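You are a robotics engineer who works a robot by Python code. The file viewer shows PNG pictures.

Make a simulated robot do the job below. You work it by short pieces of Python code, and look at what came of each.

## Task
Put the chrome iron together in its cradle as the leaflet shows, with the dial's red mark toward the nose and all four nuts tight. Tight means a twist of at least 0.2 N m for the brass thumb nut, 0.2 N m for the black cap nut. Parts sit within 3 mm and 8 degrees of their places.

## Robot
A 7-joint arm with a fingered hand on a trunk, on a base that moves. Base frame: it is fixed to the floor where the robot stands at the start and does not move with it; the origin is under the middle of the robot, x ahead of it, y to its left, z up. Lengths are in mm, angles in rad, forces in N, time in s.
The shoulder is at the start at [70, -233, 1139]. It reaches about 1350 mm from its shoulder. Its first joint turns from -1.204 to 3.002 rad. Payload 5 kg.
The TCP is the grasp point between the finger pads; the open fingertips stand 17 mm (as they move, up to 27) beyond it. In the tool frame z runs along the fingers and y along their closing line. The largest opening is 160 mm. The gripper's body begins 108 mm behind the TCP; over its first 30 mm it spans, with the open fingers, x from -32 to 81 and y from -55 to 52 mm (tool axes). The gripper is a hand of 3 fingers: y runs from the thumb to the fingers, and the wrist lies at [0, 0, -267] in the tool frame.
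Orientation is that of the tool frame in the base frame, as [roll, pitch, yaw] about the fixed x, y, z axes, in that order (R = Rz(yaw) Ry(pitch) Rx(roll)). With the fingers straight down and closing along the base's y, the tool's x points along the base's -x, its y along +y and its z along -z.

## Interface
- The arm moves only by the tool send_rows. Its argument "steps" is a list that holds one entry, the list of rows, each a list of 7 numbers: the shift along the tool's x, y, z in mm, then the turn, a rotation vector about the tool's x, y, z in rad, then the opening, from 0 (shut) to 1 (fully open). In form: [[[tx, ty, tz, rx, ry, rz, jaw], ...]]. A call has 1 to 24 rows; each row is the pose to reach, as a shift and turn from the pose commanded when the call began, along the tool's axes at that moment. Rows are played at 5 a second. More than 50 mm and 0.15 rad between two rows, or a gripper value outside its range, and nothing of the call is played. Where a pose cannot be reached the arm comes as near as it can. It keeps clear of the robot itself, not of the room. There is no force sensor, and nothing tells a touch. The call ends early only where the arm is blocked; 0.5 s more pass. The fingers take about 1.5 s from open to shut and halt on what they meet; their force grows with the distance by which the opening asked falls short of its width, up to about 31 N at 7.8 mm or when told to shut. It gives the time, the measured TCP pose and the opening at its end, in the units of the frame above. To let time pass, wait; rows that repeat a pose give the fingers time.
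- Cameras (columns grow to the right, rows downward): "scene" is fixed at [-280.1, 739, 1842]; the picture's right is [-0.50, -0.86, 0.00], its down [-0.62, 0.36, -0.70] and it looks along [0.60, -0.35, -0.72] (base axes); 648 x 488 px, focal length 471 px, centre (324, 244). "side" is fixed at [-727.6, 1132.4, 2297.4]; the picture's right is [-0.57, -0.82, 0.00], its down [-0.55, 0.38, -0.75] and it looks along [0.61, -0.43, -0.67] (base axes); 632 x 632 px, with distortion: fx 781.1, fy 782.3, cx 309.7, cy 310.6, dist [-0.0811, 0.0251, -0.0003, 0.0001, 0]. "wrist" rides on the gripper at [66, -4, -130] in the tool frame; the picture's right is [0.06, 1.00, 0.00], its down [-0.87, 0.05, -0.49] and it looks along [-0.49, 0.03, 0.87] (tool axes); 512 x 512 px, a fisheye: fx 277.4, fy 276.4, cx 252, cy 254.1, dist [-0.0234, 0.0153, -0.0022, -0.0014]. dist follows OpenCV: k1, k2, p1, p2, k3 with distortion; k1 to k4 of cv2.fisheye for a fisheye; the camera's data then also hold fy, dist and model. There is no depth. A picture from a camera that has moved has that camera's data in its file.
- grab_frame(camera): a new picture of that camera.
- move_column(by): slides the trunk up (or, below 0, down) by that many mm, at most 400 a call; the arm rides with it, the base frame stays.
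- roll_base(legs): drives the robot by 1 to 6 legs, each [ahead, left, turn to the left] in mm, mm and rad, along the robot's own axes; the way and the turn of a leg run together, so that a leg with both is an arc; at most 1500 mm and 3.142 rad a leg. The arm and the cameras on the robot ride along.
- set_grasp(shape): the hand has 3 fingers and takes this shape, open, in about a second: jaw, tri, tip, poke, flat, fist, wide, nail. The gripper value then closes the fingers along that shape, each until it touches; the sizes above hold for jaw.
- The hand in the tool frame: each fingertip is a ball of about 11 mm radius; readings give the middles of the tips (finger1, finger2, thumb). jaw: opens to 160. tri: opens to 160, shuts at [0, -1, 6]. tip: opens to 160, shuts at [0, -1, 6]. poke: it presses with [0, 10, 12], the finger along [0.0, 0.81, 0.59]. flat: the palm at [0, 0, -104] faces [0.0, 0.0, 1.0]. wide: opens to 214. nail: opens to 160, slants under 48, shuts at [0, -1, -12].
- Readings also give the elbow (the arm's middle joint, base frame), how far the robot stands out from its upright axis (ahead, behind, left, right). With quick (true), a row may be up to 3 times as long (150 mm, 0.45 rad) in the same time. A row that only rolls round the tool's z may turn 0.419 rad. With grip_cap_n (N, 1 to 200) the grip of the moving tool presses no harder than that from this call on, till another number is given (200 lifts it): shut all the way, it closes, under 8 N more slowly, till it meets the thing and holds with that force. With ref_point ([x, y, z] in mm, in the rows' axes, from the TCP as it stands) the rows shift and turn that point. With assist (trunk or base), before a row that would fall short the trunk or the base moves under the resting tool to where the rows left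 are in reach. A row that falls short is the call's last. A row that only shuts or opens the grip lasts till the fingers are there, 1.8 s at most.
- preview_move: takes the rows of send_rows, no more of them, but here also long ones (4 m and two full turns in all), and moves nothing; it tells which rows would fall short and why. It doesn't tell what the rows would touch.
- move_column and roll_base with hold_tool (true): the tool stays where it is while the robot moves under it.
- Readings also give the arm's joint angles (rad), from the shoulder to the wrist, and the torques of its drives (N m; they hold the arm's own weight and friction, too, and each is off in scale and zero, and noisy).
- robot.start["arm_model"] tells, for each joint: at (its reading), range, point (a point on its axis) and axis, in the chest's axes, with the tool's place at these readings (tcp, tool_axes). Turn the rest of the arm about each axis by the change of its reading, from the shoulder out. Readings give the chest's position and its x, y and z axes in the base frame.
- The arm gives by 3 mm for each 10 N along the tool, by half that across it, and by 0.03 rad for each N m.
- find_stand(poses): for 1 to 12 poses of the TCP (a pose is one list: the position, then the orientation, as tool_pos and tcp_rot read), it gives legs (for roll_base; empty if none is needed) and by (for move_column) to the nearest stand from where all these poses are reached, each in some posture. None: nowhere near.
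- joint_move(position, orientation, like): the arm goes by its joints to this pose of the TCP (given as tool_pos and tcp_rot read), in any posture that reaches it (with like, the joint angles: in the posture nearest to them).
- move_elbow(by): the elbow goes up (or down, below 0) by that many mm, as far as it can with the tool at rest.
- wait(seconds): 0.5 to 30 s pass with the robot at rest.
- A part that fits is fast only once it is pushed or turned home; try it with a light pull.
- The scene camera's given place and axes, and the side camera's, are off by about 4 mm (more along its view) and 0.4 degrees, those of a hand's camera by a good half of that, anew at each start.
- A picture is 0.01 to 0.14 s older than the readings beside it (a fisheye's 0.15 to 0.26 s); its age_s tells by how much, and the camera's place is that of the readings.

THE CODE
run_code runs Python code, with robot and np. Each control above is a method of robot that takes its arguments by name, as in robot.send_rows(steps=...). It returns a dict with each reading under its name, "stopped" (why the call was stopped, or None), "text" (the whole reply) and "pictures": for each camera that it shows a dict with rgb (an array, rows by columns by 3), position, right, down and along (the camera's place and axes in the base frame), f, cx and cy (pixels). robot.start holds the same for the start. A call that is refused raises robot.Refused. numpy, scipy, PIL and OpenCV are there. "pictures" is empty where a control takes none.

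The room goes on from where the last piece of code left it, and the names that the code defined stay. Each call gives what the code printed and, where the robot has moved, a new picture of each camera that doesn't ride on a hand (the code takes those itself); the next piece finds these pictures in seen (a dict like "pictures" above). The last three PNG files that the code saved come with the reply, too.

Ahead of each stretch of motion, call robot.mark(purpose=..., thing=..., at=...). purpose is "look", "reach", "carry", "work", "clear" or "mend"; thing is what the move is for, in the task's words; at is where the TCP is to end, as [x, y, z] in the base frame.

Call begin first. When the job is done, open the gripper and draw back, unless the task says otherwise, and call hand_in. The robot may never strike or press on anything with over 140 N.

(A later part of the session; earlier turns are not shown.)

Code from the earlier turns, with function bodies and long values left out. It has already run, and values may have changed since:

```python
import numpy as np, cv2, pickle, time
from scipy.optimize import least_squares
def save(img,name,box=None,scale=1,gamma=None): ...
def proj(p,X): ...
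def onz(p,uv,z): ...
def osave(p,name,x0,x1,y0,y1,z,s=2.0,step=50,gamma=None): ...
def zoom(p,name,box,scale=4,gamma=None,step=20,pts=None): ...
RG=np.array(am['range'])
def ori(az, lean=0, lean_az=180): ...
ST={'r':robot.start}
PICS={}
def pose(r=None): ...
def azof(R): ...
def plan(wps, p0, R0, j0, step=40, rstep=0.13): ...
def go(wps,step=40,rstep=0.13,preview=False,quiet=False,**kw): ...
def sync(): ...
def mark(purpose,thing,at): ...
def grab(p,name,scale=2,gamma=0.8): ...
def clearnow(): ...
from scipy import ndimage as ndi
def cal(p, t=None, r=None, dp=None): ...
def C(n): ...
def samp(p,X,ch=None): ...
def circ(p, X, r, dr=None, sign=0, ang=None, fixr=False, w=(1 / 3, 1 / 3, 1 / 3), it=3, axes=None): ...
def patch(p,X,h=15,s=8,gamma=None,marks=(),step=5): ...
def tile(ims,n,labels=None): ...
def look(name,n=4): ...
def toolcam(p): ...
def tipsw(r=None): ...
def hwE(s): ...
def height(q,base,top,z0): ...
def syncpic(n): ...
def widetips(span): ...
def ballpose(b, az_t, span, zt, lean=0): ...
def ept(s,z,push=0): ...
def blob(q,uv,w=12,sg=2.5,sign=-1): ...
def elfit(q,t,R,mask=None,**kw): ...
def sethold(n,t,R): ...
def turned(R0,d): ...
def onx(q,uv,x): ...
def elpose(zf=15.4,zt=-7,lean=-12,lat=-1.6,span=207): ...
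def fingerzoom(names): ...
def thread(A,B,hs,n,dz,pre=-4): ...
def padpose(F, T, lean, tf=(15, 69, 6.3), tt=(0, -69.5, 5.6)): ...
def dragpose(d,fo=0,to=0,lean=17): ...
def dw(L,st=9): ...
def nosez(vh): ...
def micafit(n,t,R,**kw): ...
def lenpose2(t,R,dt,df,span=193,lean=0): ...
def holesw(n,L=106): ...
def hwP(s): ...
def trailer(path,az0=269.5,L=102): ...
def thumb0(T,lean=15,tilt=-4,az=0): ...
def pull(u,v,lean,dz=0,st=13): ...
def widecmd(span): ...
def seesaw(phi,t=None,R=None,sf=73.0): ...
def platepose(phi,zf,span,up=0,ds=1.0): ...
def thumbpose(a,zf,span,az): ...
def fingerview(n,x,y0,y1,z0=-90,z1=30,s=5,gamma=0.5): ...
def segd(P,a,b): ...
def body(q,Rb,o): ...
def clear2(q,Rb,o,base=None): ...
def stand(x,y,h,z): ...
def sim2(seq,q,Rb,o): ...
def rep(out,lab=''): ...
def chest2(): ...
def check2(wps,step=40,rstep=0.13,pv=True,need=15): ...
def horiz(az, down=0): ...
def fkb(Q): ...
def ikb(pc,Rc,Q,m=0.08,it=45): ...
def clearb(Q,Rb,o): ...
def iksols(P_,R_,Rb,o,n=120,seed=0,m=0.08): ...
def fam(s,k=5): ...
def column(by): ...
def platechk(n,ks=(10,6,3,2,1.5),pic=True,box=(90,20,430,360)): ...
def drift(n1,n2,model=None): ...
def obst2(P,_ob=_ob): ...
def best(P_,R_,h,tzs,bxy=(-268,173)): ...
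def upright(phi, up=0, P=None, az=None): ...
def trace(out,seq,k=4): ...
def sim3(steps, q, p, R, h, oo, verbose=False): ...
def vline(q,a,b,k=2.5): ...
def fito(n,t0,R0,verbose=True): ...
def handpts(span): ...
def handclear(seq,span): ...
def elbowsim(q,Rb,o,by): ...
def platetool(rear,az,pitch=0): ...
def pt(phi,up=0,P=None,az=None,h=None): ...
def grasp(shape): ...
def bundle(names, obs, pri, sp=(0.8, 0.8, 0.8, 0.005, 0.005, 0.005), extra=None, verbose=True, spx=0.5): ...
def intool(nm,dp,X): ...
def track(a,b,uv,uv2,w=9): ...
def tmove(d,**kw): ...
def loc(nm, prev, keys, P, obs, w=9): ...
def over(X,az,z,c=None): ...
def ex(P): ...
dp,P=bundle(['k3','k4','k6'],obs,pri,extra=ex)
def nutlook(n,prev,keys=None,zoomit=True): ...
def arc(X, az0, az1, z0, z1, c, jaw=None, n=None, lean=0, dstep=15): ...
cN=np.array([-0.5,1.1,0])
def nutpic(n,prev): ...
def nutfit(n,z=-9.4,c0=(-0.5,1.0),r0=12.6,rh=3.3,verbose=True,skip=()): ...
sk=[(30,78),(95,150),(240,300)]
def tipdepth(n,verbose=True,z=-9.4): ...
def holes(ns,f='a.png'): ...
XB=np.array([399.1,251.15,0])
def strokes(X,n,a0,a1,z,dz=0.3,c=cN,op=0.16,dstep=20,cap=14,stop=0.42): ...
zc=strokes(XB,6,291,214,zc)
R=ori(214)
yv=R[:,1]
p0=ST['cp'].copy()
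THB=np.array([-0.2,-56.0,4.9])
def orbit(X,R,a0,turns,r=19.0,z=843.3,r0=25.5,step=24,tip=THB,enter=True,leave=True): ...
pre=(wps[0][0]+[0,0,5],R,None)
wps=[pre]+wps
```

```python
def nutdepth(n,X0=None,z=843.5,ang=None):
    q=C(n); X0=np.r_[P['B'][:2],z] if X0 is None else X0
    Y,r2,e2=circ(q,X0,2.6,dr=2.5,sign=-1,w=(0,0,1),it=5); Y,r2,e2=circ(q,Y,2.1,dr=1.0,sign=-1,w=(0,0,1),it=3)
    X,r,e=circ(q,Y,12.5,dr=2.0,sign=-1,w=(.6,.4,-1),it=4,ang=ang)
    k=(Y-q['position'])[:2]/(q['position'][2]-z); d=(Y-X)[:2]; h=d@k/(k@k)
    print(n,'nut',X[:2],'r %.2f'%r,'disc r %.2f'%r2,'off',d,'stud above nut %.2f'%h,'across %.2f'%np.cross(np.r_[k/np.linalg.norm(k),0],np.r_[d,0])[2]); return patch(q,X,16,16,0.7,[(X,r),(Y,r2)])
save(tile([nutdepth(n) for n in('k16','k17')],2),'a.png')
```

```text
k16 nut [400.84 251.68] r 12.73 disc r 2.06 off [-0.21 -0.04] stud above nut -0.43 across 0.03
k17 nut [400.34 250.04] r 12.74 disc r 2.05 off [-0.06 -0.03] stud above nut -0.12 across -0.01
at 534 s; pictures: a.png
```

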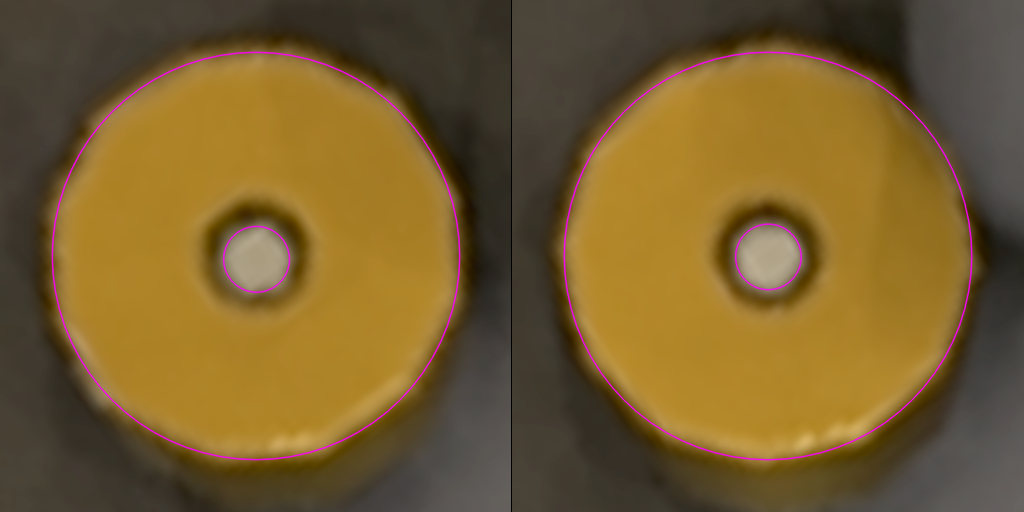

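```python
w=orbit(XB,R,304,1,r=15.0,z=842.3,enter=False)
go(w[:7]); q=cal(look('k18')); print(ST['r']['fingertips'],ST['r']['joint torques'],'thumb',tipsw()[2],np.linalg.norm(tipsw()[2][:2]-[400.5,251.2]))
go(w[7:]); q=cal(look('k19')); print(ST['r']['fingertips'])
save(tile([nutdepth(n) for n in('k17','k19')],2),'a.png'); grab(C('k18'),'b.png',2,0.7)
```

```text
t 535.5 p [354.66 308.21 850.4 ] az 212.52 z [0.005, -0.007, -1.0] open 82.1 stop None
   q [-0.222, 1.955, -0.367, 2.414, -0.895, -0.157, 1.354] elb [ 479.   11. 1484.] chest z 1297.3 tq [15.37, 39.4, 8.78, -2.89, -1.13, -1.8, 0.15]
   meas-cmd [-2.17  0.32  3.2 ] [-0.38 -0.32 -1.48]
[[15.1, 54.2, 5.9], [-14.9, 53.8, 7.3], [-0.4, -50.8, 4.7]] [12.74, 37.67, 7.12, -0.22, -1.85, -0.39, 0.27] thumb [386.75 267.66 845.94] 21.443463381159077
t 538.8 p [380.99 276.   848.2 ] az 214.18 z [0.008, -0.004, -1.0] open 87.3 stop None
   q [-0.105, 2.012, -0.567, 2.395, -0.796, -0.141, 1.227] elb [ 459.   -9. 1514.] chest z 1297.1 tq [12.98, 37.43, 9.34, -0.26, 0.24, 0.05, 0.16]
   meas-cmd [-0.89 -0.32  1.  ] [-0.23 -0.43  0.18]
[[15.1, 54.2, 5.9], [-14.9, 53.8, 7.3], [-0.1, -55.6, 5.3]]
k17 nut [400.34 250.04] r 12.74 disc r 2.05 off [-0.06 -0.03] stud above nut -0.12 across -0.01
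k19 nut [399.76 249.77] r 12.63 disc r 2.03 off [0.25 0.06] stud above nut 0.47 across 0.01
at 540 s; pictures: scene, side, a.png, b.png
```

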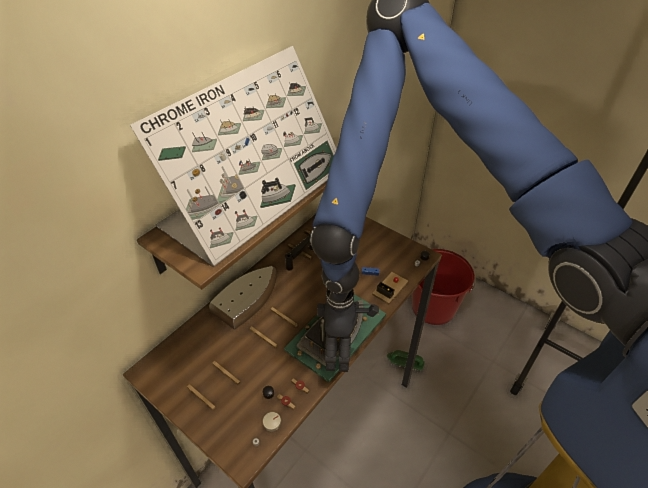

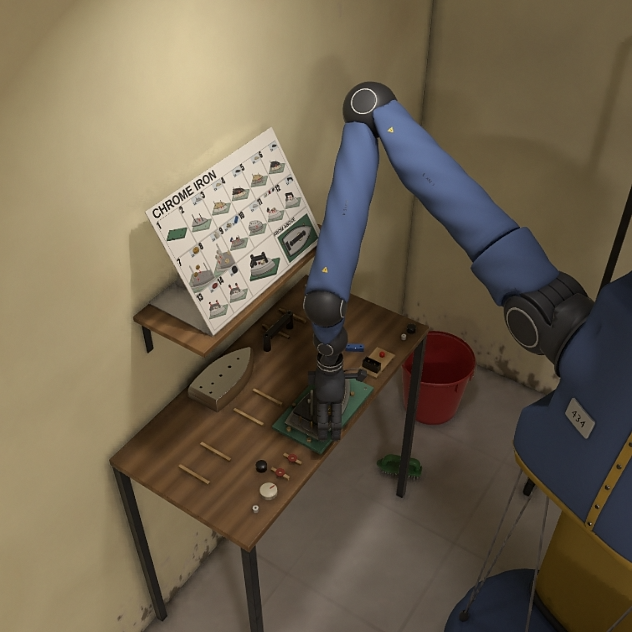

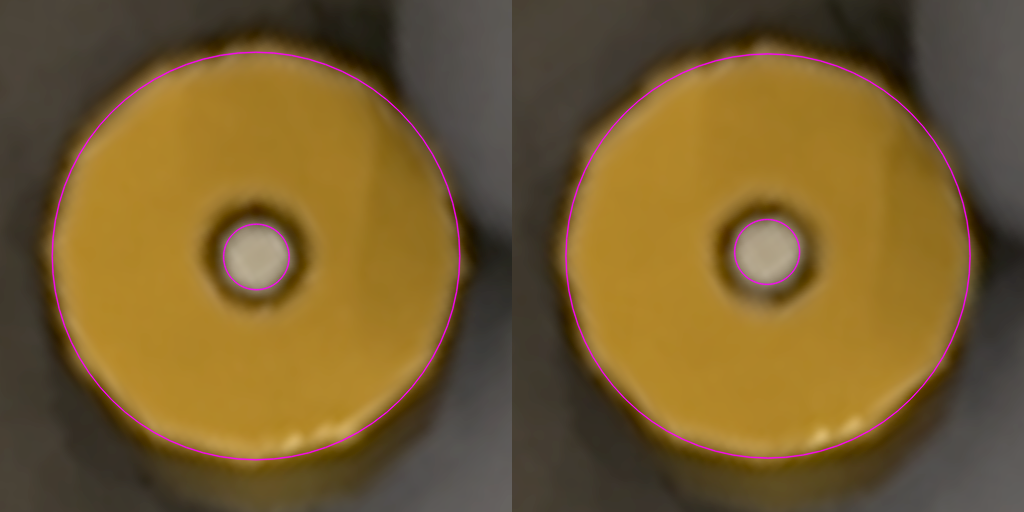

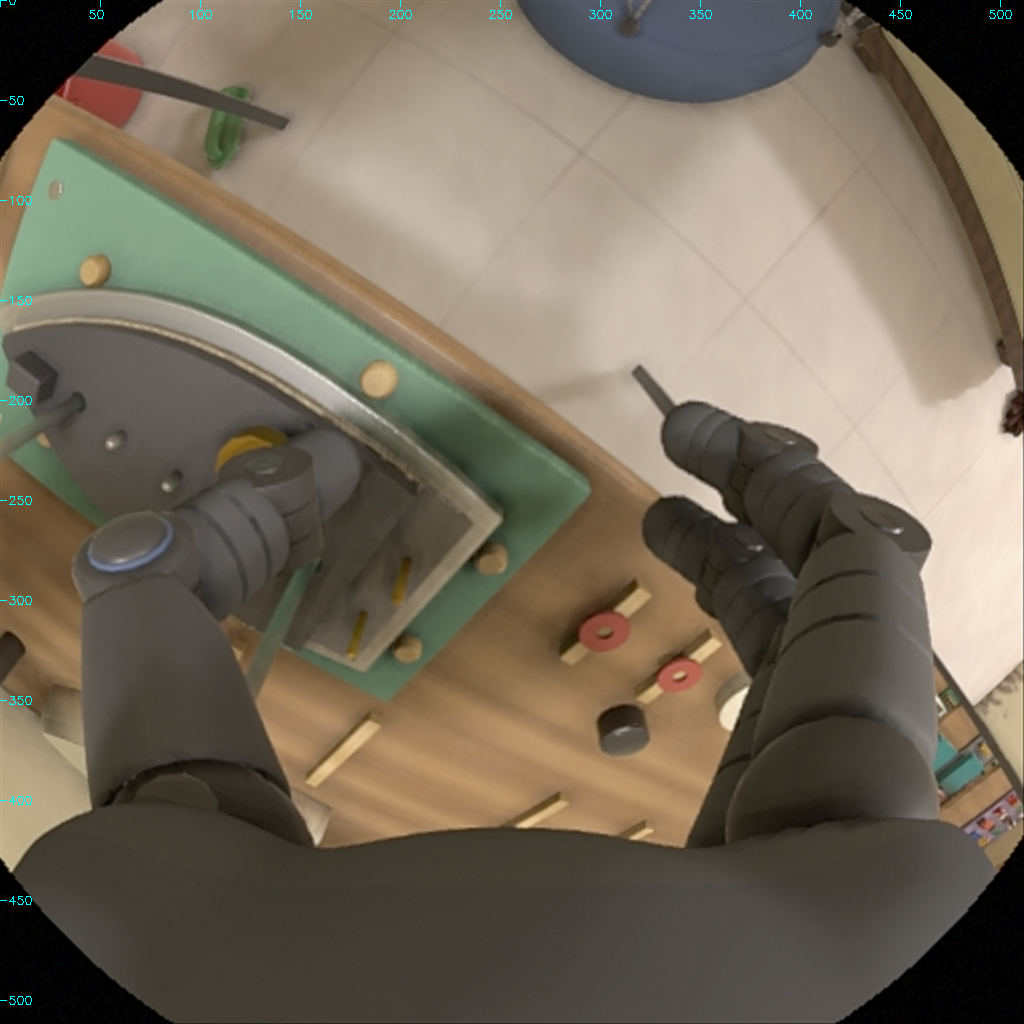

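```python
def orbit(X,R,a0,turns,rx=15.0,ry=10.5,z=841.5,r0=25.5,step=24,tip=THB,enter=True,leave=True):
    ay=np.degrees(np.arctan2(R[1,1],R[0,1]))
    def f(a,rr=None):
        d=np.radians(a-ay); rr=rr or (ry*np.cos(d)**2+rx*np.sin(d)**2)
        return (np.array([X[0]+rr*np.cos(np.radians(a)),X[1]+rr*np.sin(np.radians(a)),z])-R@tip,R,None)
    n=int(round(turns*360/step)); w=[f(a0+step,r0)] if enter else []
    w+=[f(a0-i*step) for i in range(0 if enter else 1,n)]
    w+=[f(a0-n*step,r0 if leave else None)]
    return w
w=orbit(XB,R,304,3,enter=False)
go(w); q=cal(look('k20')); print(ST['r']['fingertips'])
save(tile([nutdepth('k19'),nutdepth('k20',z=843.2)],2),'a.png')
```

```text
STOPPED clock: 551.3
tool_pos: [222.3, 405.7, 848.2]
tcp_rot: [-3.115, -0.024, -2.288]
opening: 85.9
shape: nail
fingertips: [[15.1, 54.2, 5.9], [-14.9, 53.2, 6.6], [0.0, -55.5, 4.9]]
joint angles: [-0.215, 1.946, -0.37, 2.416, -0.925, -0.143, 1.442]
joint torques: [21.15, 41.55, 14.13, -6.79, 0.28, -3.95, -0.63]
elbow: [443.6, 178.7, 1481.4]
joints allow a turn about the tool's z of: [1.571, -4.363]
trunk travel left (down, up): [-689.0, 251.0]
robot x, y, heading: [-322.0, 62.2, 1.531]
stands out: [457.0, 280.0, 280.0, 867.0]
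chest position: [-313.9, 65.2, 1297.7]
chest axes: [[0.0385, 0.9993, -0.0015], [-0.9992, 0.0385, 0.005], [0.0051, 0.0013, 1.0]]
stopped in row 17: the arm was blocked; the commanded pose is now the measured one
t 551.3 p [353.97 297.85 848.2 ] az 207.71 z [-0.009, -0.035, -0.999] open 85.9 stop stopped in row 17: the arm was blocked; the commanded pose is now the measured one
   q [-0.215, 1.946, -0.37, 2.416, -0.925, -0.143, 1.442] elb [ 478.    6. 1481.] chest z 1297.7 tq [21.15, 41.55, 14.13, -6.79, 0.28, -3.95, -0.63]
   meas-cmd [0. 0. 0.] [0. 0. 0.]
[[15.4, 52.6, 6.1], [-14.9, 53.2, 6.6], [0.4, -53.8, 5.0]]
k19 nut [399.76 249.77] r 12.63 disc r 2.03 off [0.25 0.06] stud above nut 0.47 across 0.01
k20 nut [400.66 252.27] r 12.52 disc r 2.76 off [-2.2   1.61] stud above nut -3.19 across 1.32
at 553 s; pictures: scene, side, a.png
```

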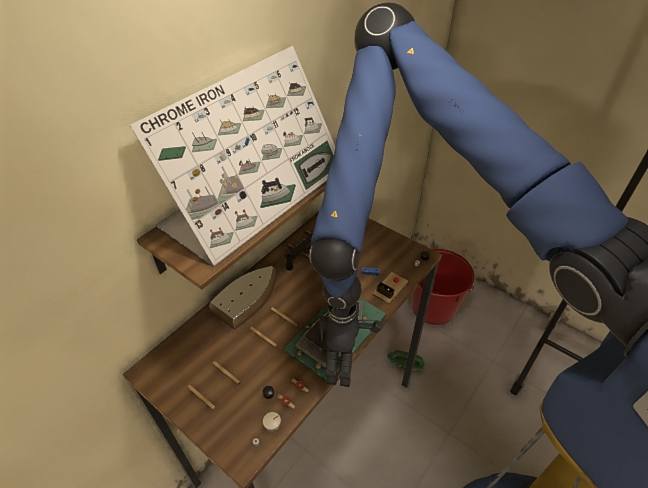

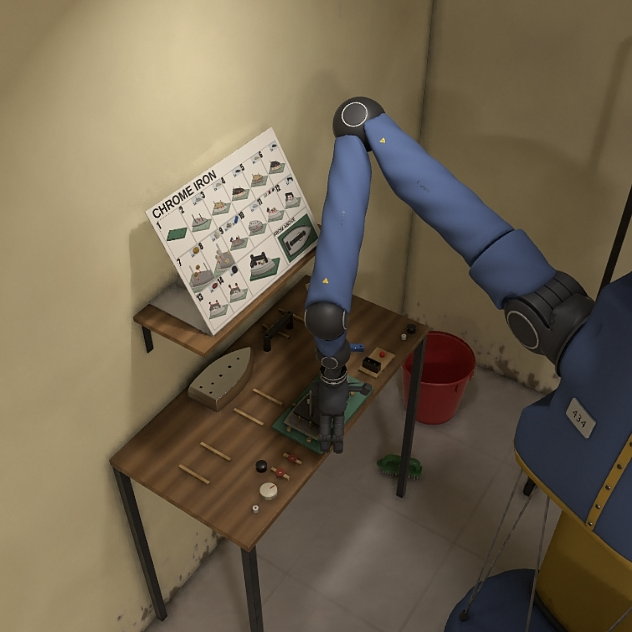

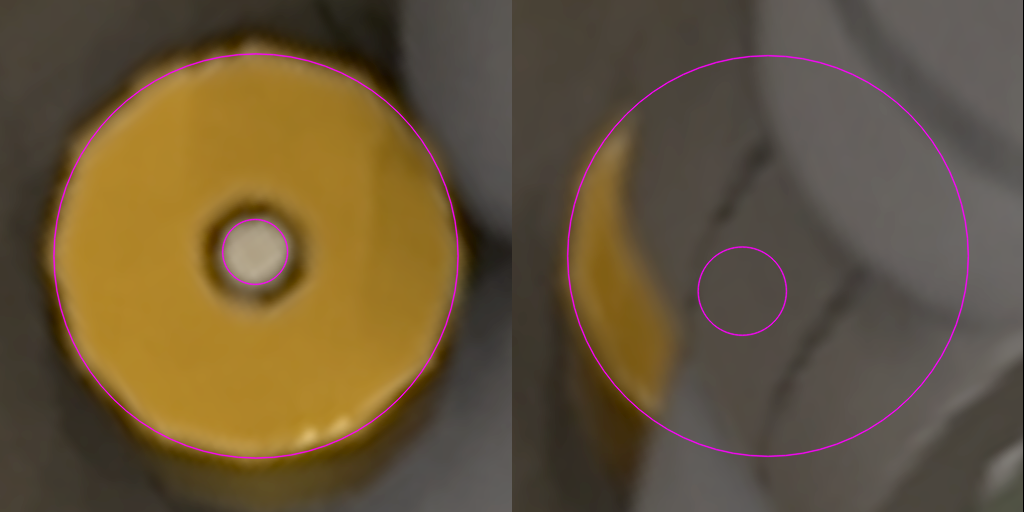

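```python
grab(C('k20'),'b.png',2,0.7); sync(); p0=ST['cp'].copy()
pe,Re=over(XB,268,864,cN)
wps=[(p0+[-3,0,14],ori(211),None),(p0+[6,-6,24],ori(218),0.5),(pe+[0,0,6],Re,0.25),(pe,Re,0.21)]
mark('reach','brass thumb nut',[pe[0],pe[1],832])
if check2(wps,rstep=0.145,need=10):
    go(wps,rstep=0.145); q=cal(look('k21')); print(ST['r']['fingertips']); grab(q,'a.png',2,0.7)
```

```text
sim q [-0.02  2.08 -0.7   2.38 -0.72 -0.08  0.21] elb [ 444.  -24. 1547.] err 0.0 {'studs': 42} margin 0.07 j4
10 rows: every row is in reach
t 555.4 p [405.19 255.14 862.3 ] az 269.19 z [0.001, 0.01, -1.0] open 36.8 stop None
   q [-0.03, 2.082, -0.7, 2.37, -0.7, -0.086, 0.183] elb [ 439.  -20. 1552.] chest z 1298.4 tq [13.57, 40.74, 9.3, -0.14, 0.04, -0.13, 0.25]
   meas-cmd [ 5.01  4.53 -1.7 ] [ 0.57 -0.05  1.19]
[[15.8, 26.0, -12.5], [-14.4, 26.7, -12.2], [0.0, -29.1, -13.2]]
at 556 s; pictures: scene, side, b.png, a.png
```

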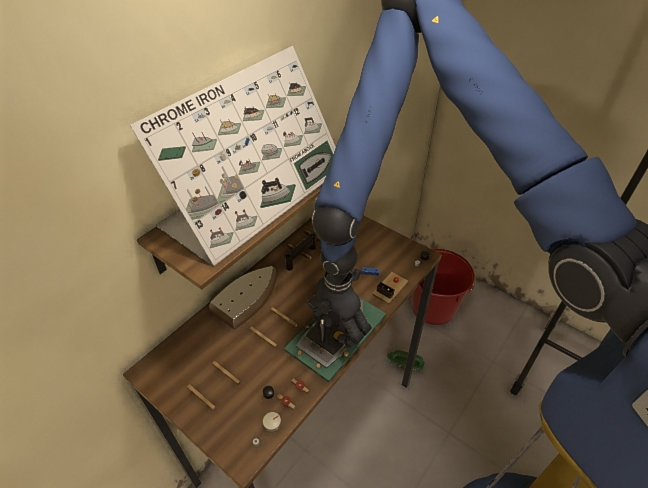

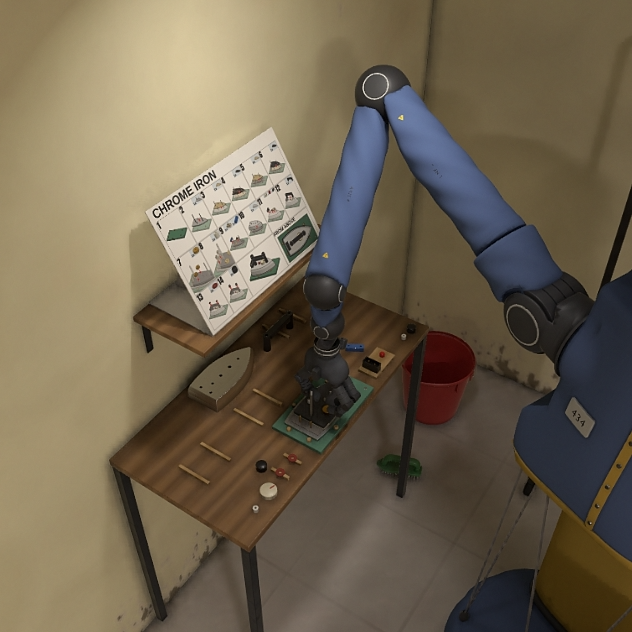

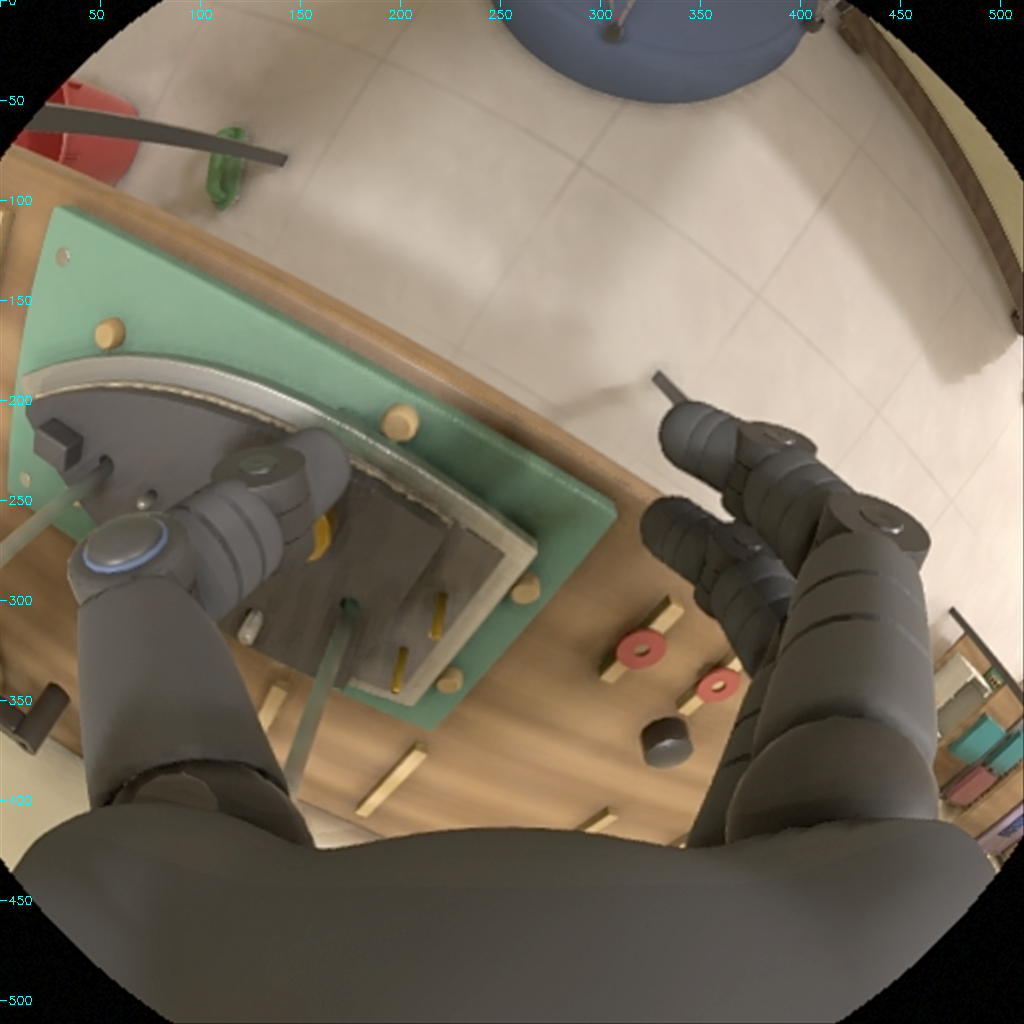

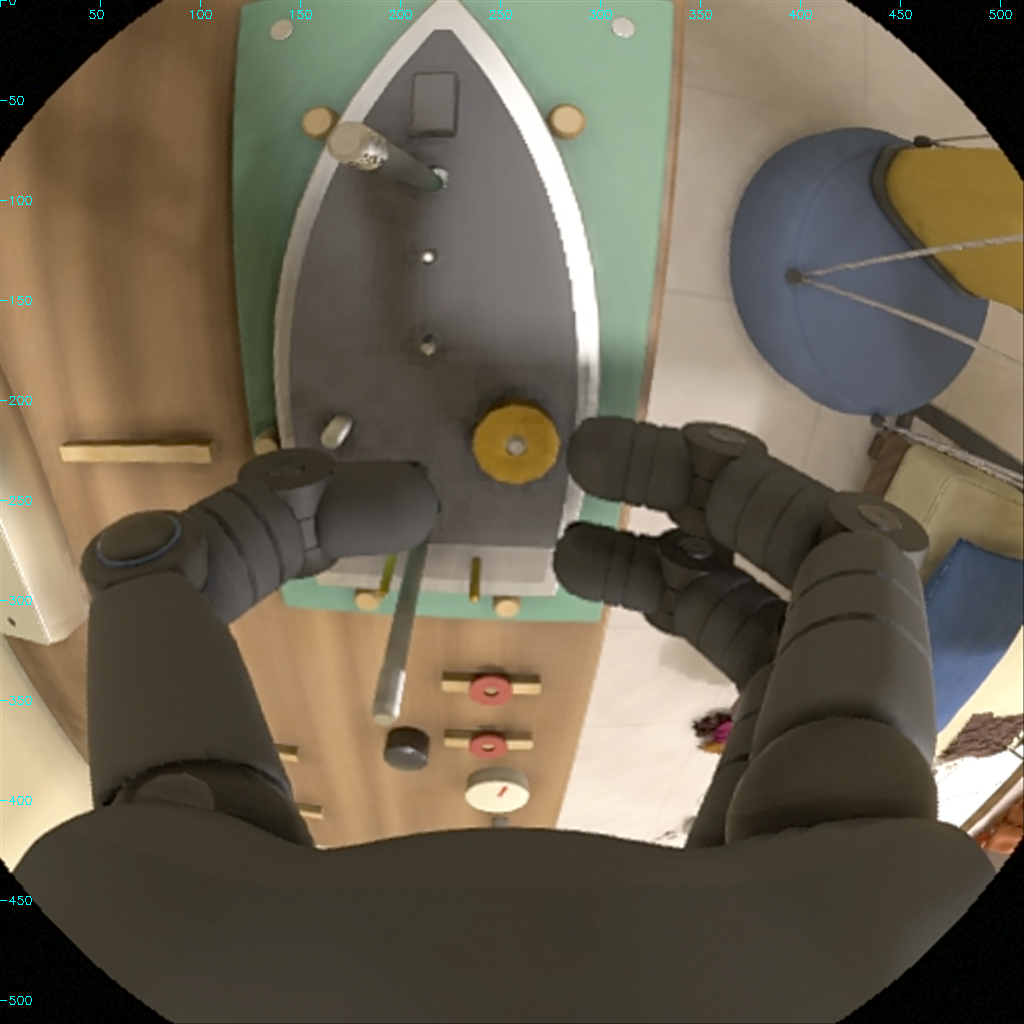

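```python
syncpic('k21'); print(ST['cp'],azof(ST['cR']))
q=C('k21')
ims=[nutdepth('k21',X0=onz(q,(257.8,222.8),843.2)[0],z=843.2),zoom(q,None,(230,190,290,250),8.5,0.6,10)]
save(tile(ims,2),'a.png')
ims=[zoom(q,None,(cx-16,cy-16,cx+16,cy+16),10,0.7,10) for cx,cy in[(168,216),(214,172),(214,128),(178,72),(192,356),(237,296),(193,292),(219,88)]]
save(tile(ims,4),'b.png')
```

```text
[405.38 254.53 862.4 ] 269.18562789160495
k21 nut [400.78 250.32] r 12.42 disc r 2.07 off [-0.14  0.78] stud above nut 1.79 across 0.06
at 556 s; pictures: a.png, b.png
```

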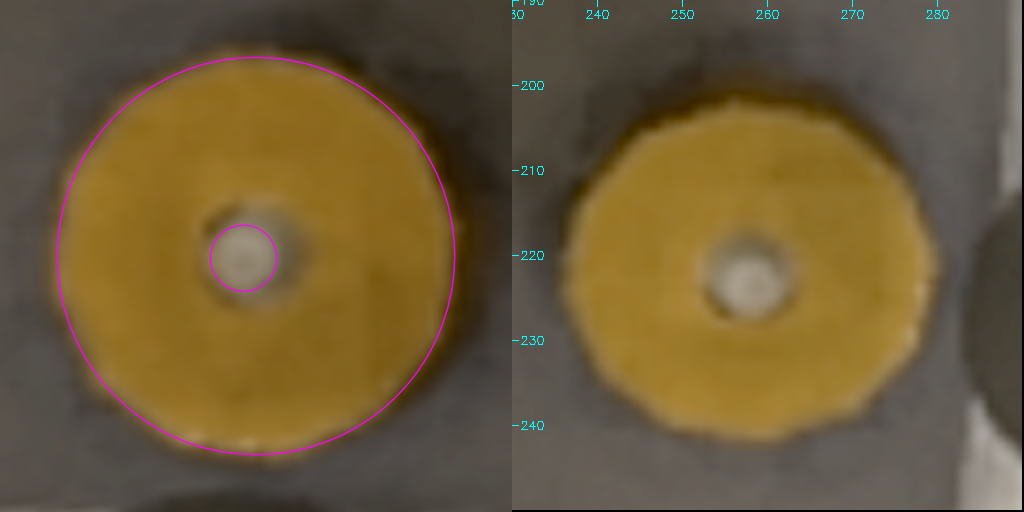

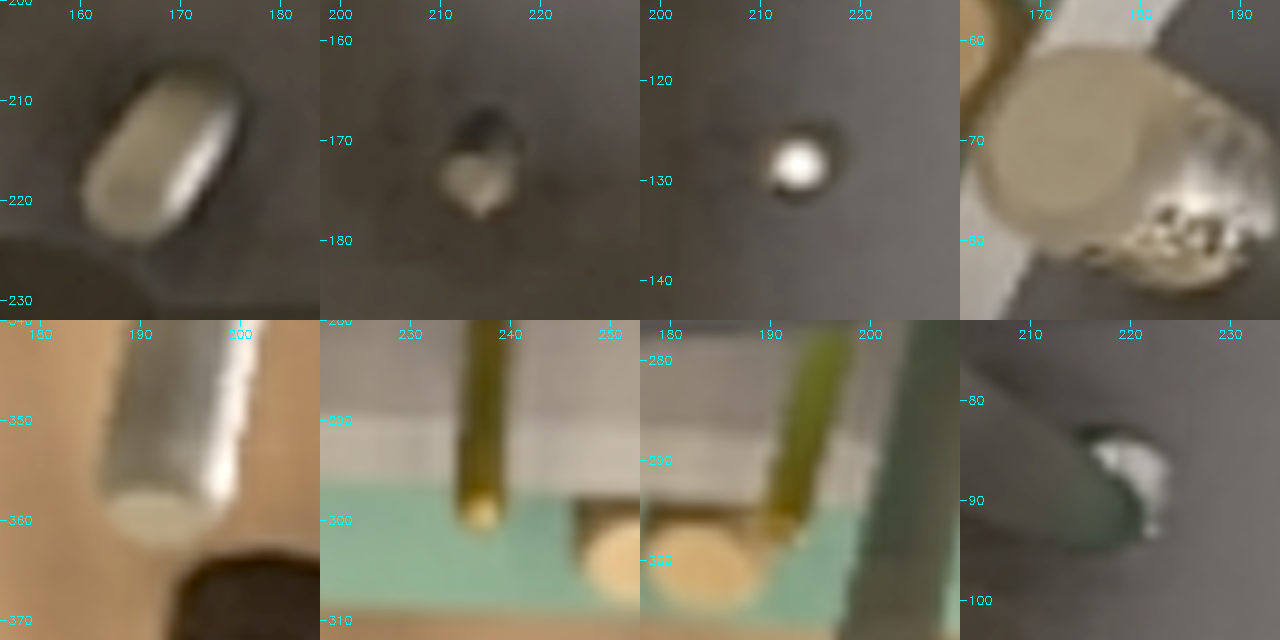

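```python
XB=np.array([400.6,251.1,0]); zc=832.6
p1,R1=over(XB,289,845,cN); p2,R2=over(XB,290,zc,cN)
go([(p1,R1,0.19),(p2+[0,0,4],R2,0.18),(p2,R2,0.18)],rstep=0.145,quiet=True)
mark('work','brass thumb nut',p2)
go([(None,None,0.0)],grip_cap_n=40); look('k22'); print(ST['r']['fingertips'],ST['r']['opening'],ST['r']['joint torques'])
def tq7(n=3):
    v=[ST['r']['joint torques'][6]]
    for i in range(n-1): v.append(robot.grab_frame(camera='wrist').get('joint torques',[np.nan]*7)[6])
    return v
print(tq7(6))
def nutphase(n,z=-9.4):
    qt=toolcam(PICS[n]); X,r,e=circ(qt,[-0.5,1,z],12.5,dr=3,sign=-1,w=(.6,.4,-1),it=4,ang=list(range(-55,30,5))+list(range(150,240,5))+[85,90,95])
    a=np.radians(np.arange(0,360,2.0)); rs=np.linspace(r-2,r+2,81); dirs=np.c_[np.cos(a),np.sin(a),0*a]
    v=samp(qt,X+rs[None,:,None]*dirs[:,None,:]); y=v[...,0]*0.6+v[...,1]*0.4-v[...,2]
    g=-ndi.gaussian_filter1d(y,5,axis=1,order=1); re=rs[g.argmax(1)]; gm=g.max(1); ok=(abs(re-np.median(re))<0.7)&(gm>0.3*np.median(gm))
    for lo,hi in sk: ok&=~((np.degrees(a)-lo)%360<(hi-lo))
    def f(x):
        t=(a-x[0]+np.pi/12)%(np.pi/6)-np.pi/12; t=np.pi/12-abs(t)
        return (x[1]/np.cos(t)+x[2]*np.cos(a)+x[3]*np.sin(a)-re)[ok]
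    best=min((least_squares(f,[p0,r-.2,0,0],loss='cauchy',f_scale=0.12) for p0 in np.radians([0,7.5,15,22.5])),key=lambda s:s.cost)
    ph=np.degrees(best.x[0])%30; w=(azof(PICS[n]['tR'])-ph)%30
    print(n,'az %.1f'%azof(PICS[n]['tR']),'centre',X[:2]+best.x[2:],'apothem %.2f'%best.x[1],'vertex in tool %.1f world %.1f'%(ph,w),'res %.2f'%np.median(abs(best.fun)),ok.sum())
nutphase('k22')
go(arc(XB,290,270,zc,zc-0.5,cN,jaw=0.0,dstep=5)); look('k23'); print(ST['r']['fingertips'],ST['r']['opening'],ST['r']['joint torques']); nutphase('k23')
save(tile([zoom(C(k),None,(212,212,292,292),8,0.6,10) for k in('k22','k23')],2),'a.png')
```

```text
t 559.4 p [399.94 250.74 832.2 ] az 289.75 z [0.003, -0.001, -1.0] open 9.1 stop None
   q [-0.079, 2.032, -0.689, 2.36, -0.703, -0.145, -0.18] elb [ 453.  -14. 1524.] chest z 1298.3 tq [12.34, 40.11, 9.06, 2.71, -0.09, 0.58, 0.07]
   meas-cmd [-1.86 -0.27 -0.4 ] [-0.06 -0.18 -0.25]
[[14.7, 12.3, -12.3], [-15.6, 11.7, -11.6], [0.4, -19.9, -14.1]] 9.1 [12.69, 40.59, 8.8, 2.76, -0.2, 0.81, 0.06]
[0.06, nan, nan, nan, nan, nan]
k22 az 289.8 centre [0.43 0.56] apothem 12.27 vertex in tool 11.2 world 8.5 res 0.05 79
t 561.1 p [401.5  248.96 832.7 ] az 271.08 z [0.006, -0.004, -1.0] open 8.6 stop None
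   q [-0.072, 2.028, -0.688, 2.361, -0.717, -0.145, 0.152] elb [ 457.  -13. 1525.] chest z 1297.9 tq [11.74, 38.36, 8.57, 2.48, 0.1, 1.08, 0.78]
   meas-cmd [-0.2  -1.64  0.6 ] [-0.23 -0.32  1.08]
[[15.3, 11.0, -12.7], [-14.6, 14.5, -12.5], [0.4, -19.9, -14.1]] 8.6 [12.15, 38.58, 8.8, 2.59, 0.11, 1.2, 0.62]
k23 az 271.1 centre [-0.33  0.8 ] apothem 12.34 vertex in tool 22.6 world 8.5 res 0.06 81
at 562 s; pictures: scene, side, a.png
```

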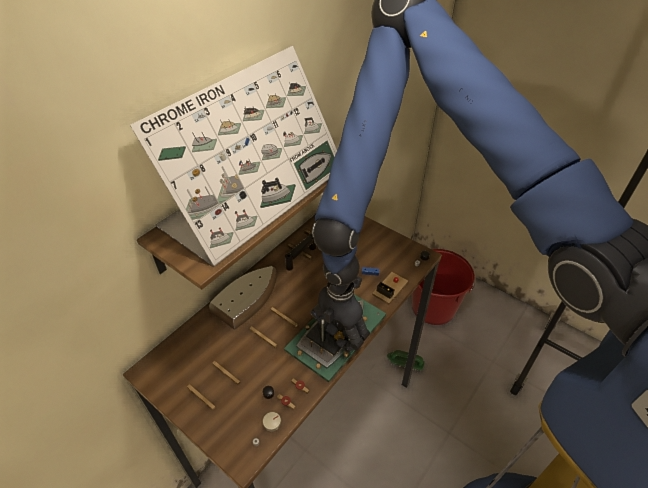

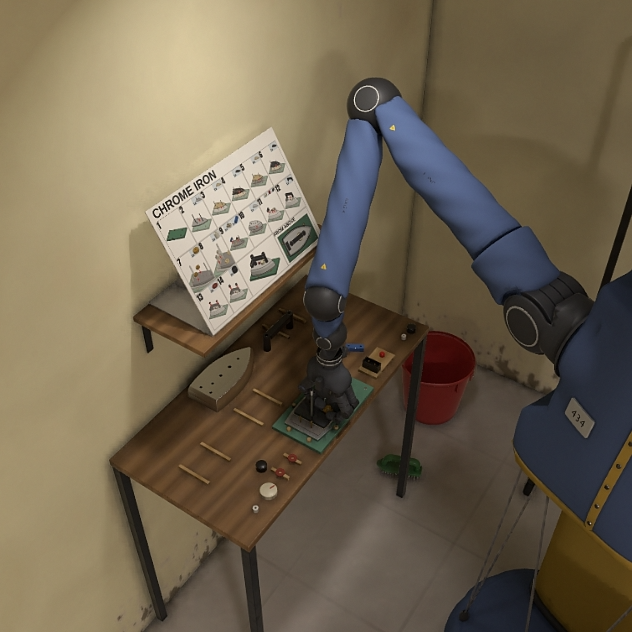

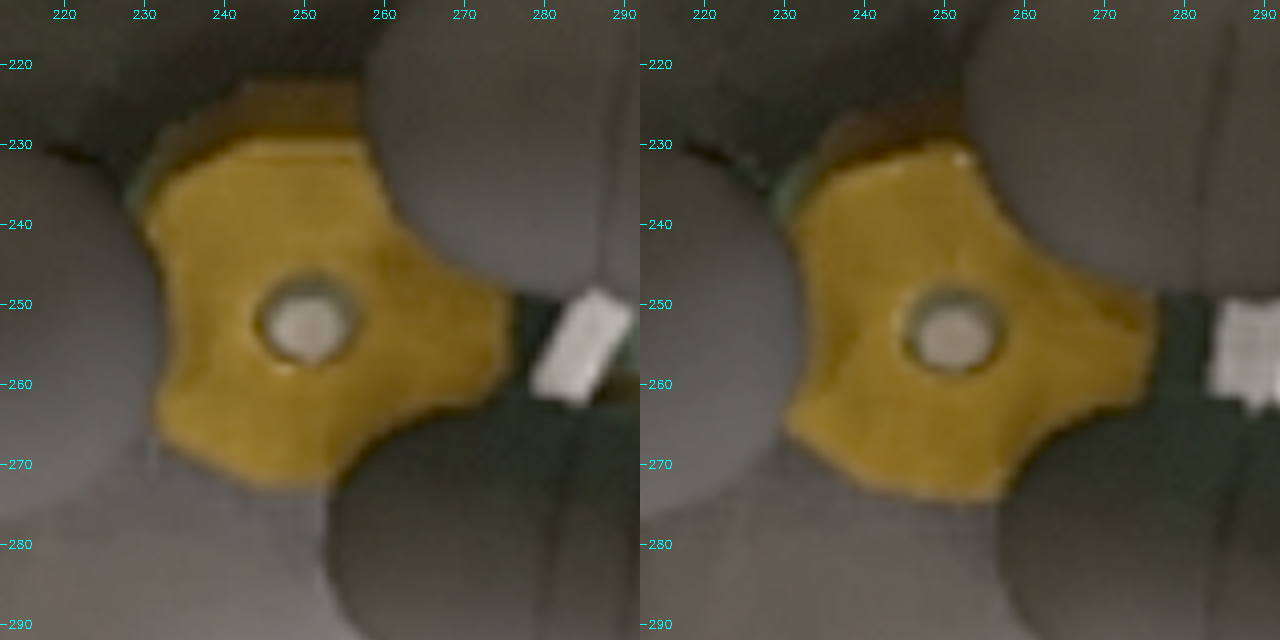

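```python
print(RG.T)
for n in['k2','k1','k0','h17','h16','h15']:
    if n in PICS: print(n,PICS[n]['tp'].round(),round(azof(PICS[n]['tR'])),proj(C(n),[[605,-28,809.5]]).round())
Rb,o=chest2(); print(o)
for lean in(0,4,6,8,10,12,14):
    for dz in(0,-100,-200):
        s=iksols([605,-28,801],ori(270,lean,270),Rb,o+[0,0,dz],n=80)
        s=[x for x in s if x[1][1]>1.0]
        if s: b=max(s,key=lambda x:x[0]); print(lean,dz,'clear %.0f'%b[0],b[1].round(2),'elb',b[2][3].round(),'mg %.2f'%b[3])
```

```text
[[-1.15 -0.4  -2.57  0.03 -1.47 -2.01 -3.  ]
 [ 2.97  2.57  2.57  2.51  1.47  2.01  3.  ]]
k2 [476. 524. 819.] 200 [[-120.  191.]]
k1 [476. 524. 800.] 200 [[-127.  196.]]
k0 [474. 529. 835.] 200 [[-113.  186.]]
h17 [427. 232. 945.] 271 [[ 99. -39.]]
h16 [428. 230. 846.] 271 [[ 52. -73.]]
h15 [426. 232. 842.] 271 [[ 46. -74.]]
[-262.75  174.25 1292.73]
0 0 clear -36 [-0.24  2.16 -1.3   1.89  0.02  0.24 -0.26] elb [ 451.   20. 1562.] mg 0.41
0 -100 clear -35 [-0.36  2.35 -1.36  1.95  0.22  0.34 -0.18] elb [ 419.  101. 1534.] mg 0.22
0 -200 clear -36 [ 0.93  2.27 -1.32  1.93 -1.19  0.28 -0.65] elb [ 283. -278. 1299.] mg 0.28
4 0 clear -30 [ 1.69  2.21 -1.88  1.8  -1.33 -0.07 -0.83] elb [ 285. -321. 1245.] mg 0.13
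4 -100 clear -31 [-0.9   2.39 -1.43  1.91  0.9   0.25  0.02] elb [ 472.  258. 1427.] mg 0.18
4 -200 clear -29 [-0.89  2.49 -1.6   1.92  1.07  0.35  0.06] elb [ 445.  296. 1359.] mg 0.08
6 0 clear -20 [ 1.73  2.23 -1.88  1.79 -1.34 -0.06 -0.85] elb [ 276. -326. 1231.] mg 0.12
6 -100 clear -21 [-0.87  2.36 -1.44  1.9   0.91  0.26  0.01] elb [ 473.  241. 1432.] mg 0.20
6 -200 clear -20 [-0.82  2.47 -1.6   1.92  1.04  0.37  0.05] elb [ 441.  272. 1377.] mg 0.10
8 0 clear -10 [ 1.74  2.25 -1.88  1.78 -1.33 -0.04 -0.88] elb [ 268. -330. 1225.] mg 0.13
8 -100 clear -11 [-0.83  2.34 -1.45  1.89  0.92  0.27  0.  ] elb [ 474.  224. 1436.] mg 0.22
8 -200 clear -10 [-0.8   2.45 -1.61  1.91  1.07  0.37  0.04] elb [ 444.  259. 1378.] mg 0.11
10 0 clear 0 [ 1.76  2.26 -1.88  1.77 -1.32 -0.01 -0.9 ] elb [ 261. -334. 1220.] mg 0.14
10 -100 clear 0 [-0.88  2.33 -1.47  1.88  1.02  0.26  0.02] elb [ 482.  227. 1418.] mg 0.24
10 -200 clear -5 [-0.77  2.43 -1.62  1.9   1.08  0.38  0.04] elb [ 445.  243. 1383.] mg 0.13
12 0 clear 11 [-0.85  2.18 -1.31  1.81  0.86  0.21 -0.04] elb [ 504.  160. 1478.] mg 0.30
12 -100 clear 9 [-0.44  2.29 -1.5   1.9   0.63  0.38 -0.13] elb [ 441.  102. 1502.] mg 0.27
12 -200 clear 7 [-0.34  2.44 -1.58  1.92  0.63  0.52 -0.11] elb [ 386.  111. 1473.] mg 0.13
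14 0 clear 21 [-0.74  2.15 -1.35  1.81  0.81  0.24 -0.08] elb [ 499.  125. 1492.] mg 0.41
14 -100 clear 19 [-0.42  2.28 -1.52  1.89  0.66  0.39 -0.13] elb [ 442.   90. 1500.] mg 0.29
14 -200 clear 11 [-0.45  2.42 -1.62  1.91  0.82  0.49 -0.06] elb [ 409.  142. 1449.] mg 0.15
at 562 s; pictures: none, as the robot has not moved
```

```python
p0=ST['cp'].copy(); R0=ST['cR']
wps=[(p0+[0,0,2],R0,0.14),(p0+[0,0,30],R0,0.16),(p0+[0,-3,105],R0,0.1),([450,120,945],ori(258,4,270),0.05),([490,-20,915],ori(246,12,270),0.03),([540,-32,885],ori(240,14,270),0.02),([598,-22,860],ori(237,16,270),0.02)]
ok=check2(wps,need=10); print(ok)
Rb,o=chest2()
out=sim2(plan(wps+[([605,2,830],ori(237,18.5,270),None),([605,2,804.5],ori(237,18.5,270),None),([605,-80,802],ori(255,4,270),None),([605,-102,801],ori(270),None)],ST['cp'],ST['cR'],0,20,.1),ST['r']['joint angles'],Rb,o); rep(out,'all')
print([int(x[1]['shelf']) for x in out])
```

```text
sim q [ 0.55  2.22 -1.65  1.89 -0.26  0.41  0.05] elb [ 339. -194. 1553.] err 0.0 {'shelf': 11, 'studs': 16, 'parts': 84, 'leaflet': 46} margin 0.09 j4
16 rows: every row is in reach
True
all q [ 0.32  2.12 -1.61  1.84 -0.31  0.26 -0.51] elb [ 397. -132. 1539.] err 0.0 {'table': 79, 'shelf': 3, 'studs': 16, 'parts': 67, 'leaflet': 41} margin 0.09 j4
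[106, 108, 112, 112, 114, 117, 109, 102, 96, 89, 82, 76, 69, 63, 60, 59, 57, 52, 46, 41, 36, 37, 25, 17, 15, 12, 12, 11, 11, 9, 3, 4, 6, 6, 6, 6, 6, 6, 6, 5, 4]
at 562 s; pictures: scene, side
```

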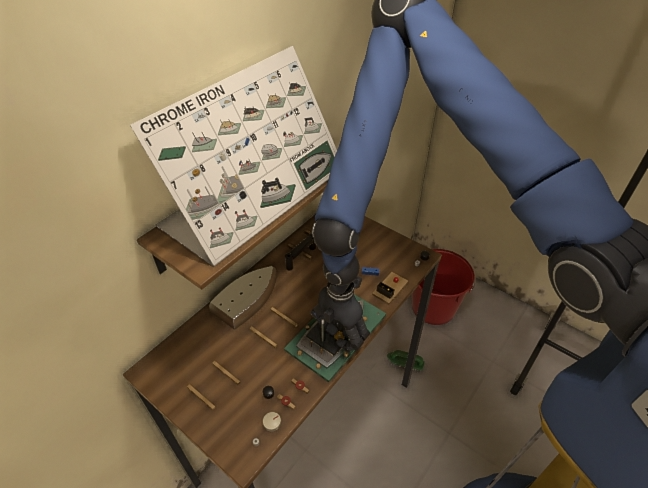

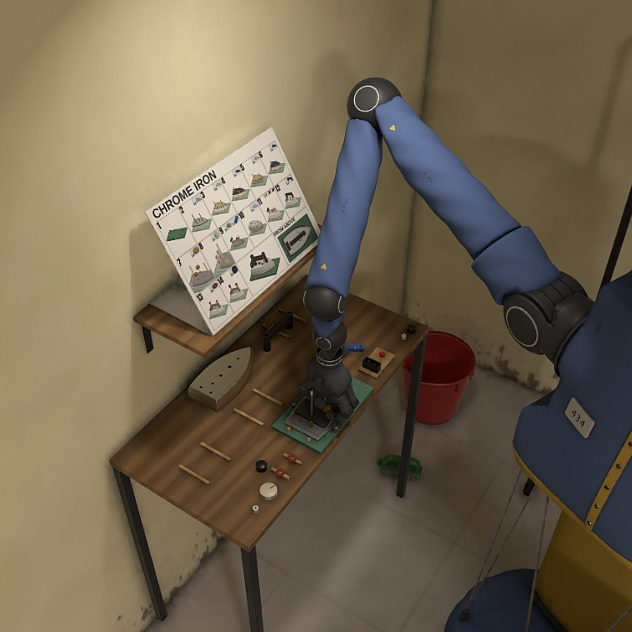

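```python
wps=[(p0+[0,0,2],R0,0.14),(p0+[0,0,30],R0,0.16),(p0+[0,-3,108],R0,0.1),([445,120,948],ori(258,5,265),0.05),([490,-20,915],ori(246,14,265),0.03),([540,-32,885],ori(240,17,265),0.02),([598,-22,858],ori(237,19,268),0.02)]
out=sim2(plan(wps+[([605,2,830],ori(237,22,268),None),([605,2,805],ori(237,22,268),None),([603,-88,802],ori(250,6,268),None),([602,-112,801],ori(270),None)],ST['cp'],ST['cR'],0,20,.1),ST['r']['joint angles'],Rb,o); rep(out,'all')
print([int(x[1]['shelf']) for x in out])
mark('clear','brass thumb nut',wps[2][0])
if check2(wps,need=14):
    go(wps[:3],quiet=True); mark('reach','second brass thumb nut',[605,2,805]); go(wps[3:],step=45,rstep=0.14); q=cal(look('k24')); grab(q,'a.png',2,0.7); clearnow()
```

```text
all q [ 0.35  2.12 -1.63  1.83 -0.31  0.27 -0.53] elb [ 393. -138. 1539.] err 0.0 {'table': 74, 'shelf': 14, 'studs': 16, 'parts': 70, 'leaflet': 51} margin 0.09 j4
[106, 108, 112, 112, 114, 116, 108, 102, 96, 90, 84, 78, 72, 67, 64, 62, 60, 58, 52, 46, 42, 44, 34, 28, 29, 26, 25, 25, 25, 24, 20, 22, 24, 24, 24, 24, 24, 24, 21, 19, 16, 14]
sim q [ 0.61  2.22 -1.7   1.88 -0.22  0.43  0.03] elb [ 331. -209. 1545.] err 0.0 {'shelf': 25, 'studs': 16, 'parts': 84, 'leaflet': 53} margin 0.09 j4
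16 rows: every row is in reach
t 565.7 p [596.93 -22.59 858.9 ] az 235.50 z [0.009, 0.327, -0.945] open 3.1 stop None
   q [0.593, 2.225, -1.698, 1.888, -0.208, 0.428, 0.04] elb [ 323. -205. 1556.] chest z 1298.2 tq [-8.48, 41.28, 9.99, -5.76, 0.98, 0.4, 0.14]
   meas-cmd [-1.07 -0.59  0.9 ] [ 0.1   0.13 -0.02]
   clearance {'wrist': 26, 'j5': 49, 'fore': 45, 'hand': 35, 'rack': 465} wrist [ 592. -110. 1111.] j5 [ 557. -119. 1198.]
at 566 s; pictures: scene, side, a.png
```

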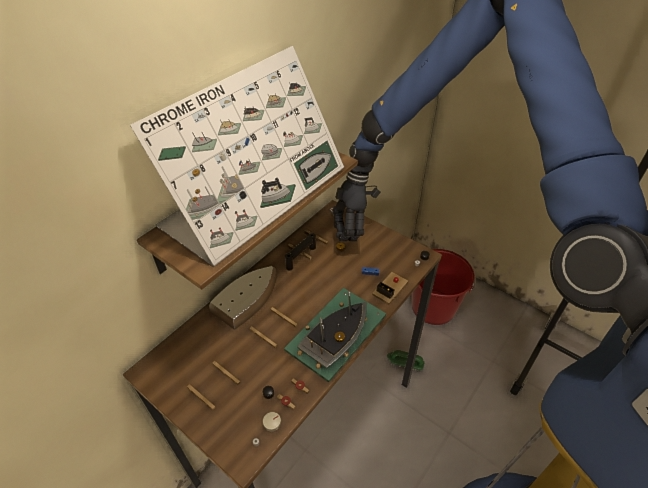

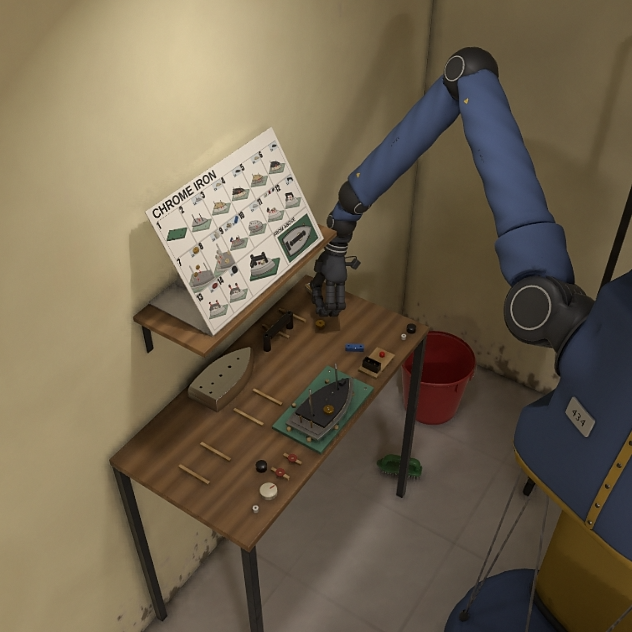

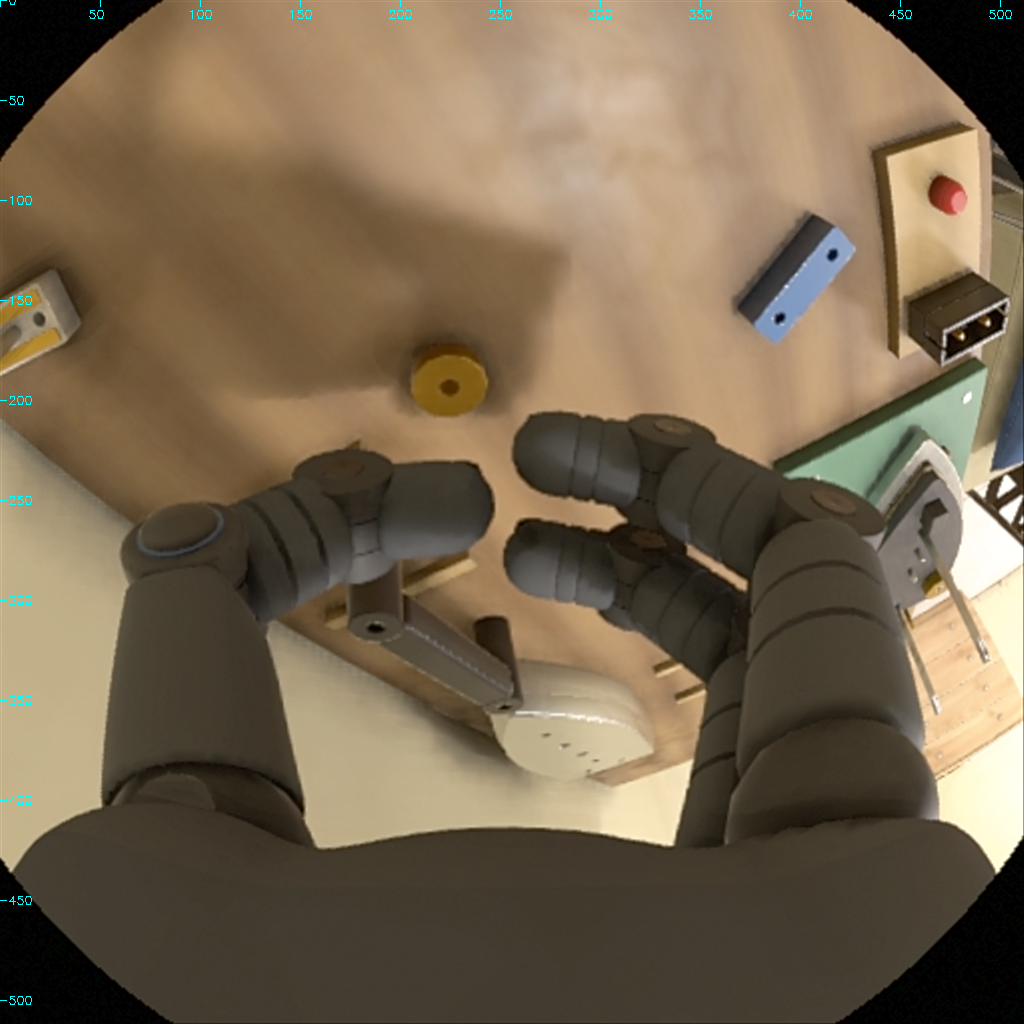

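```python
q=C('k24')
X,r,e=circ(q,onz(q,(224.5,193),810)[0],12.5,dr=2.5,sign=-1,w=(.6,.4,-1),it=4); print(X,r,e, circ(q,X,3.3,dr=1.5,sign=1))
N2=X.copy()
osave(q,'a.png',540,760,-190,80,803,3.6,20,0.6)
print(onz(q,[(178,221),(236,281)],805), ST['r']['fingertips'])
zoom(q,'b.png',(350,50,512,200),6,0.8,20)
```

```text
[604.96 -27.87 810.  ] 12.399522297398267 0.09466766049042633 (array([605.14, -27.57, 810.  ]), np.float64(3.1792155406358567), 0.07218126795395455)
[[646.89 -24.3  805.  ]
 [648.99  62.47 805.  ]] [[14.8, 12.2, -12.2], [-15.6, 12.4, -11.5], [-0.1, -12.5, -13.1]]
at 566 s; pictures: a.png, b.png
```

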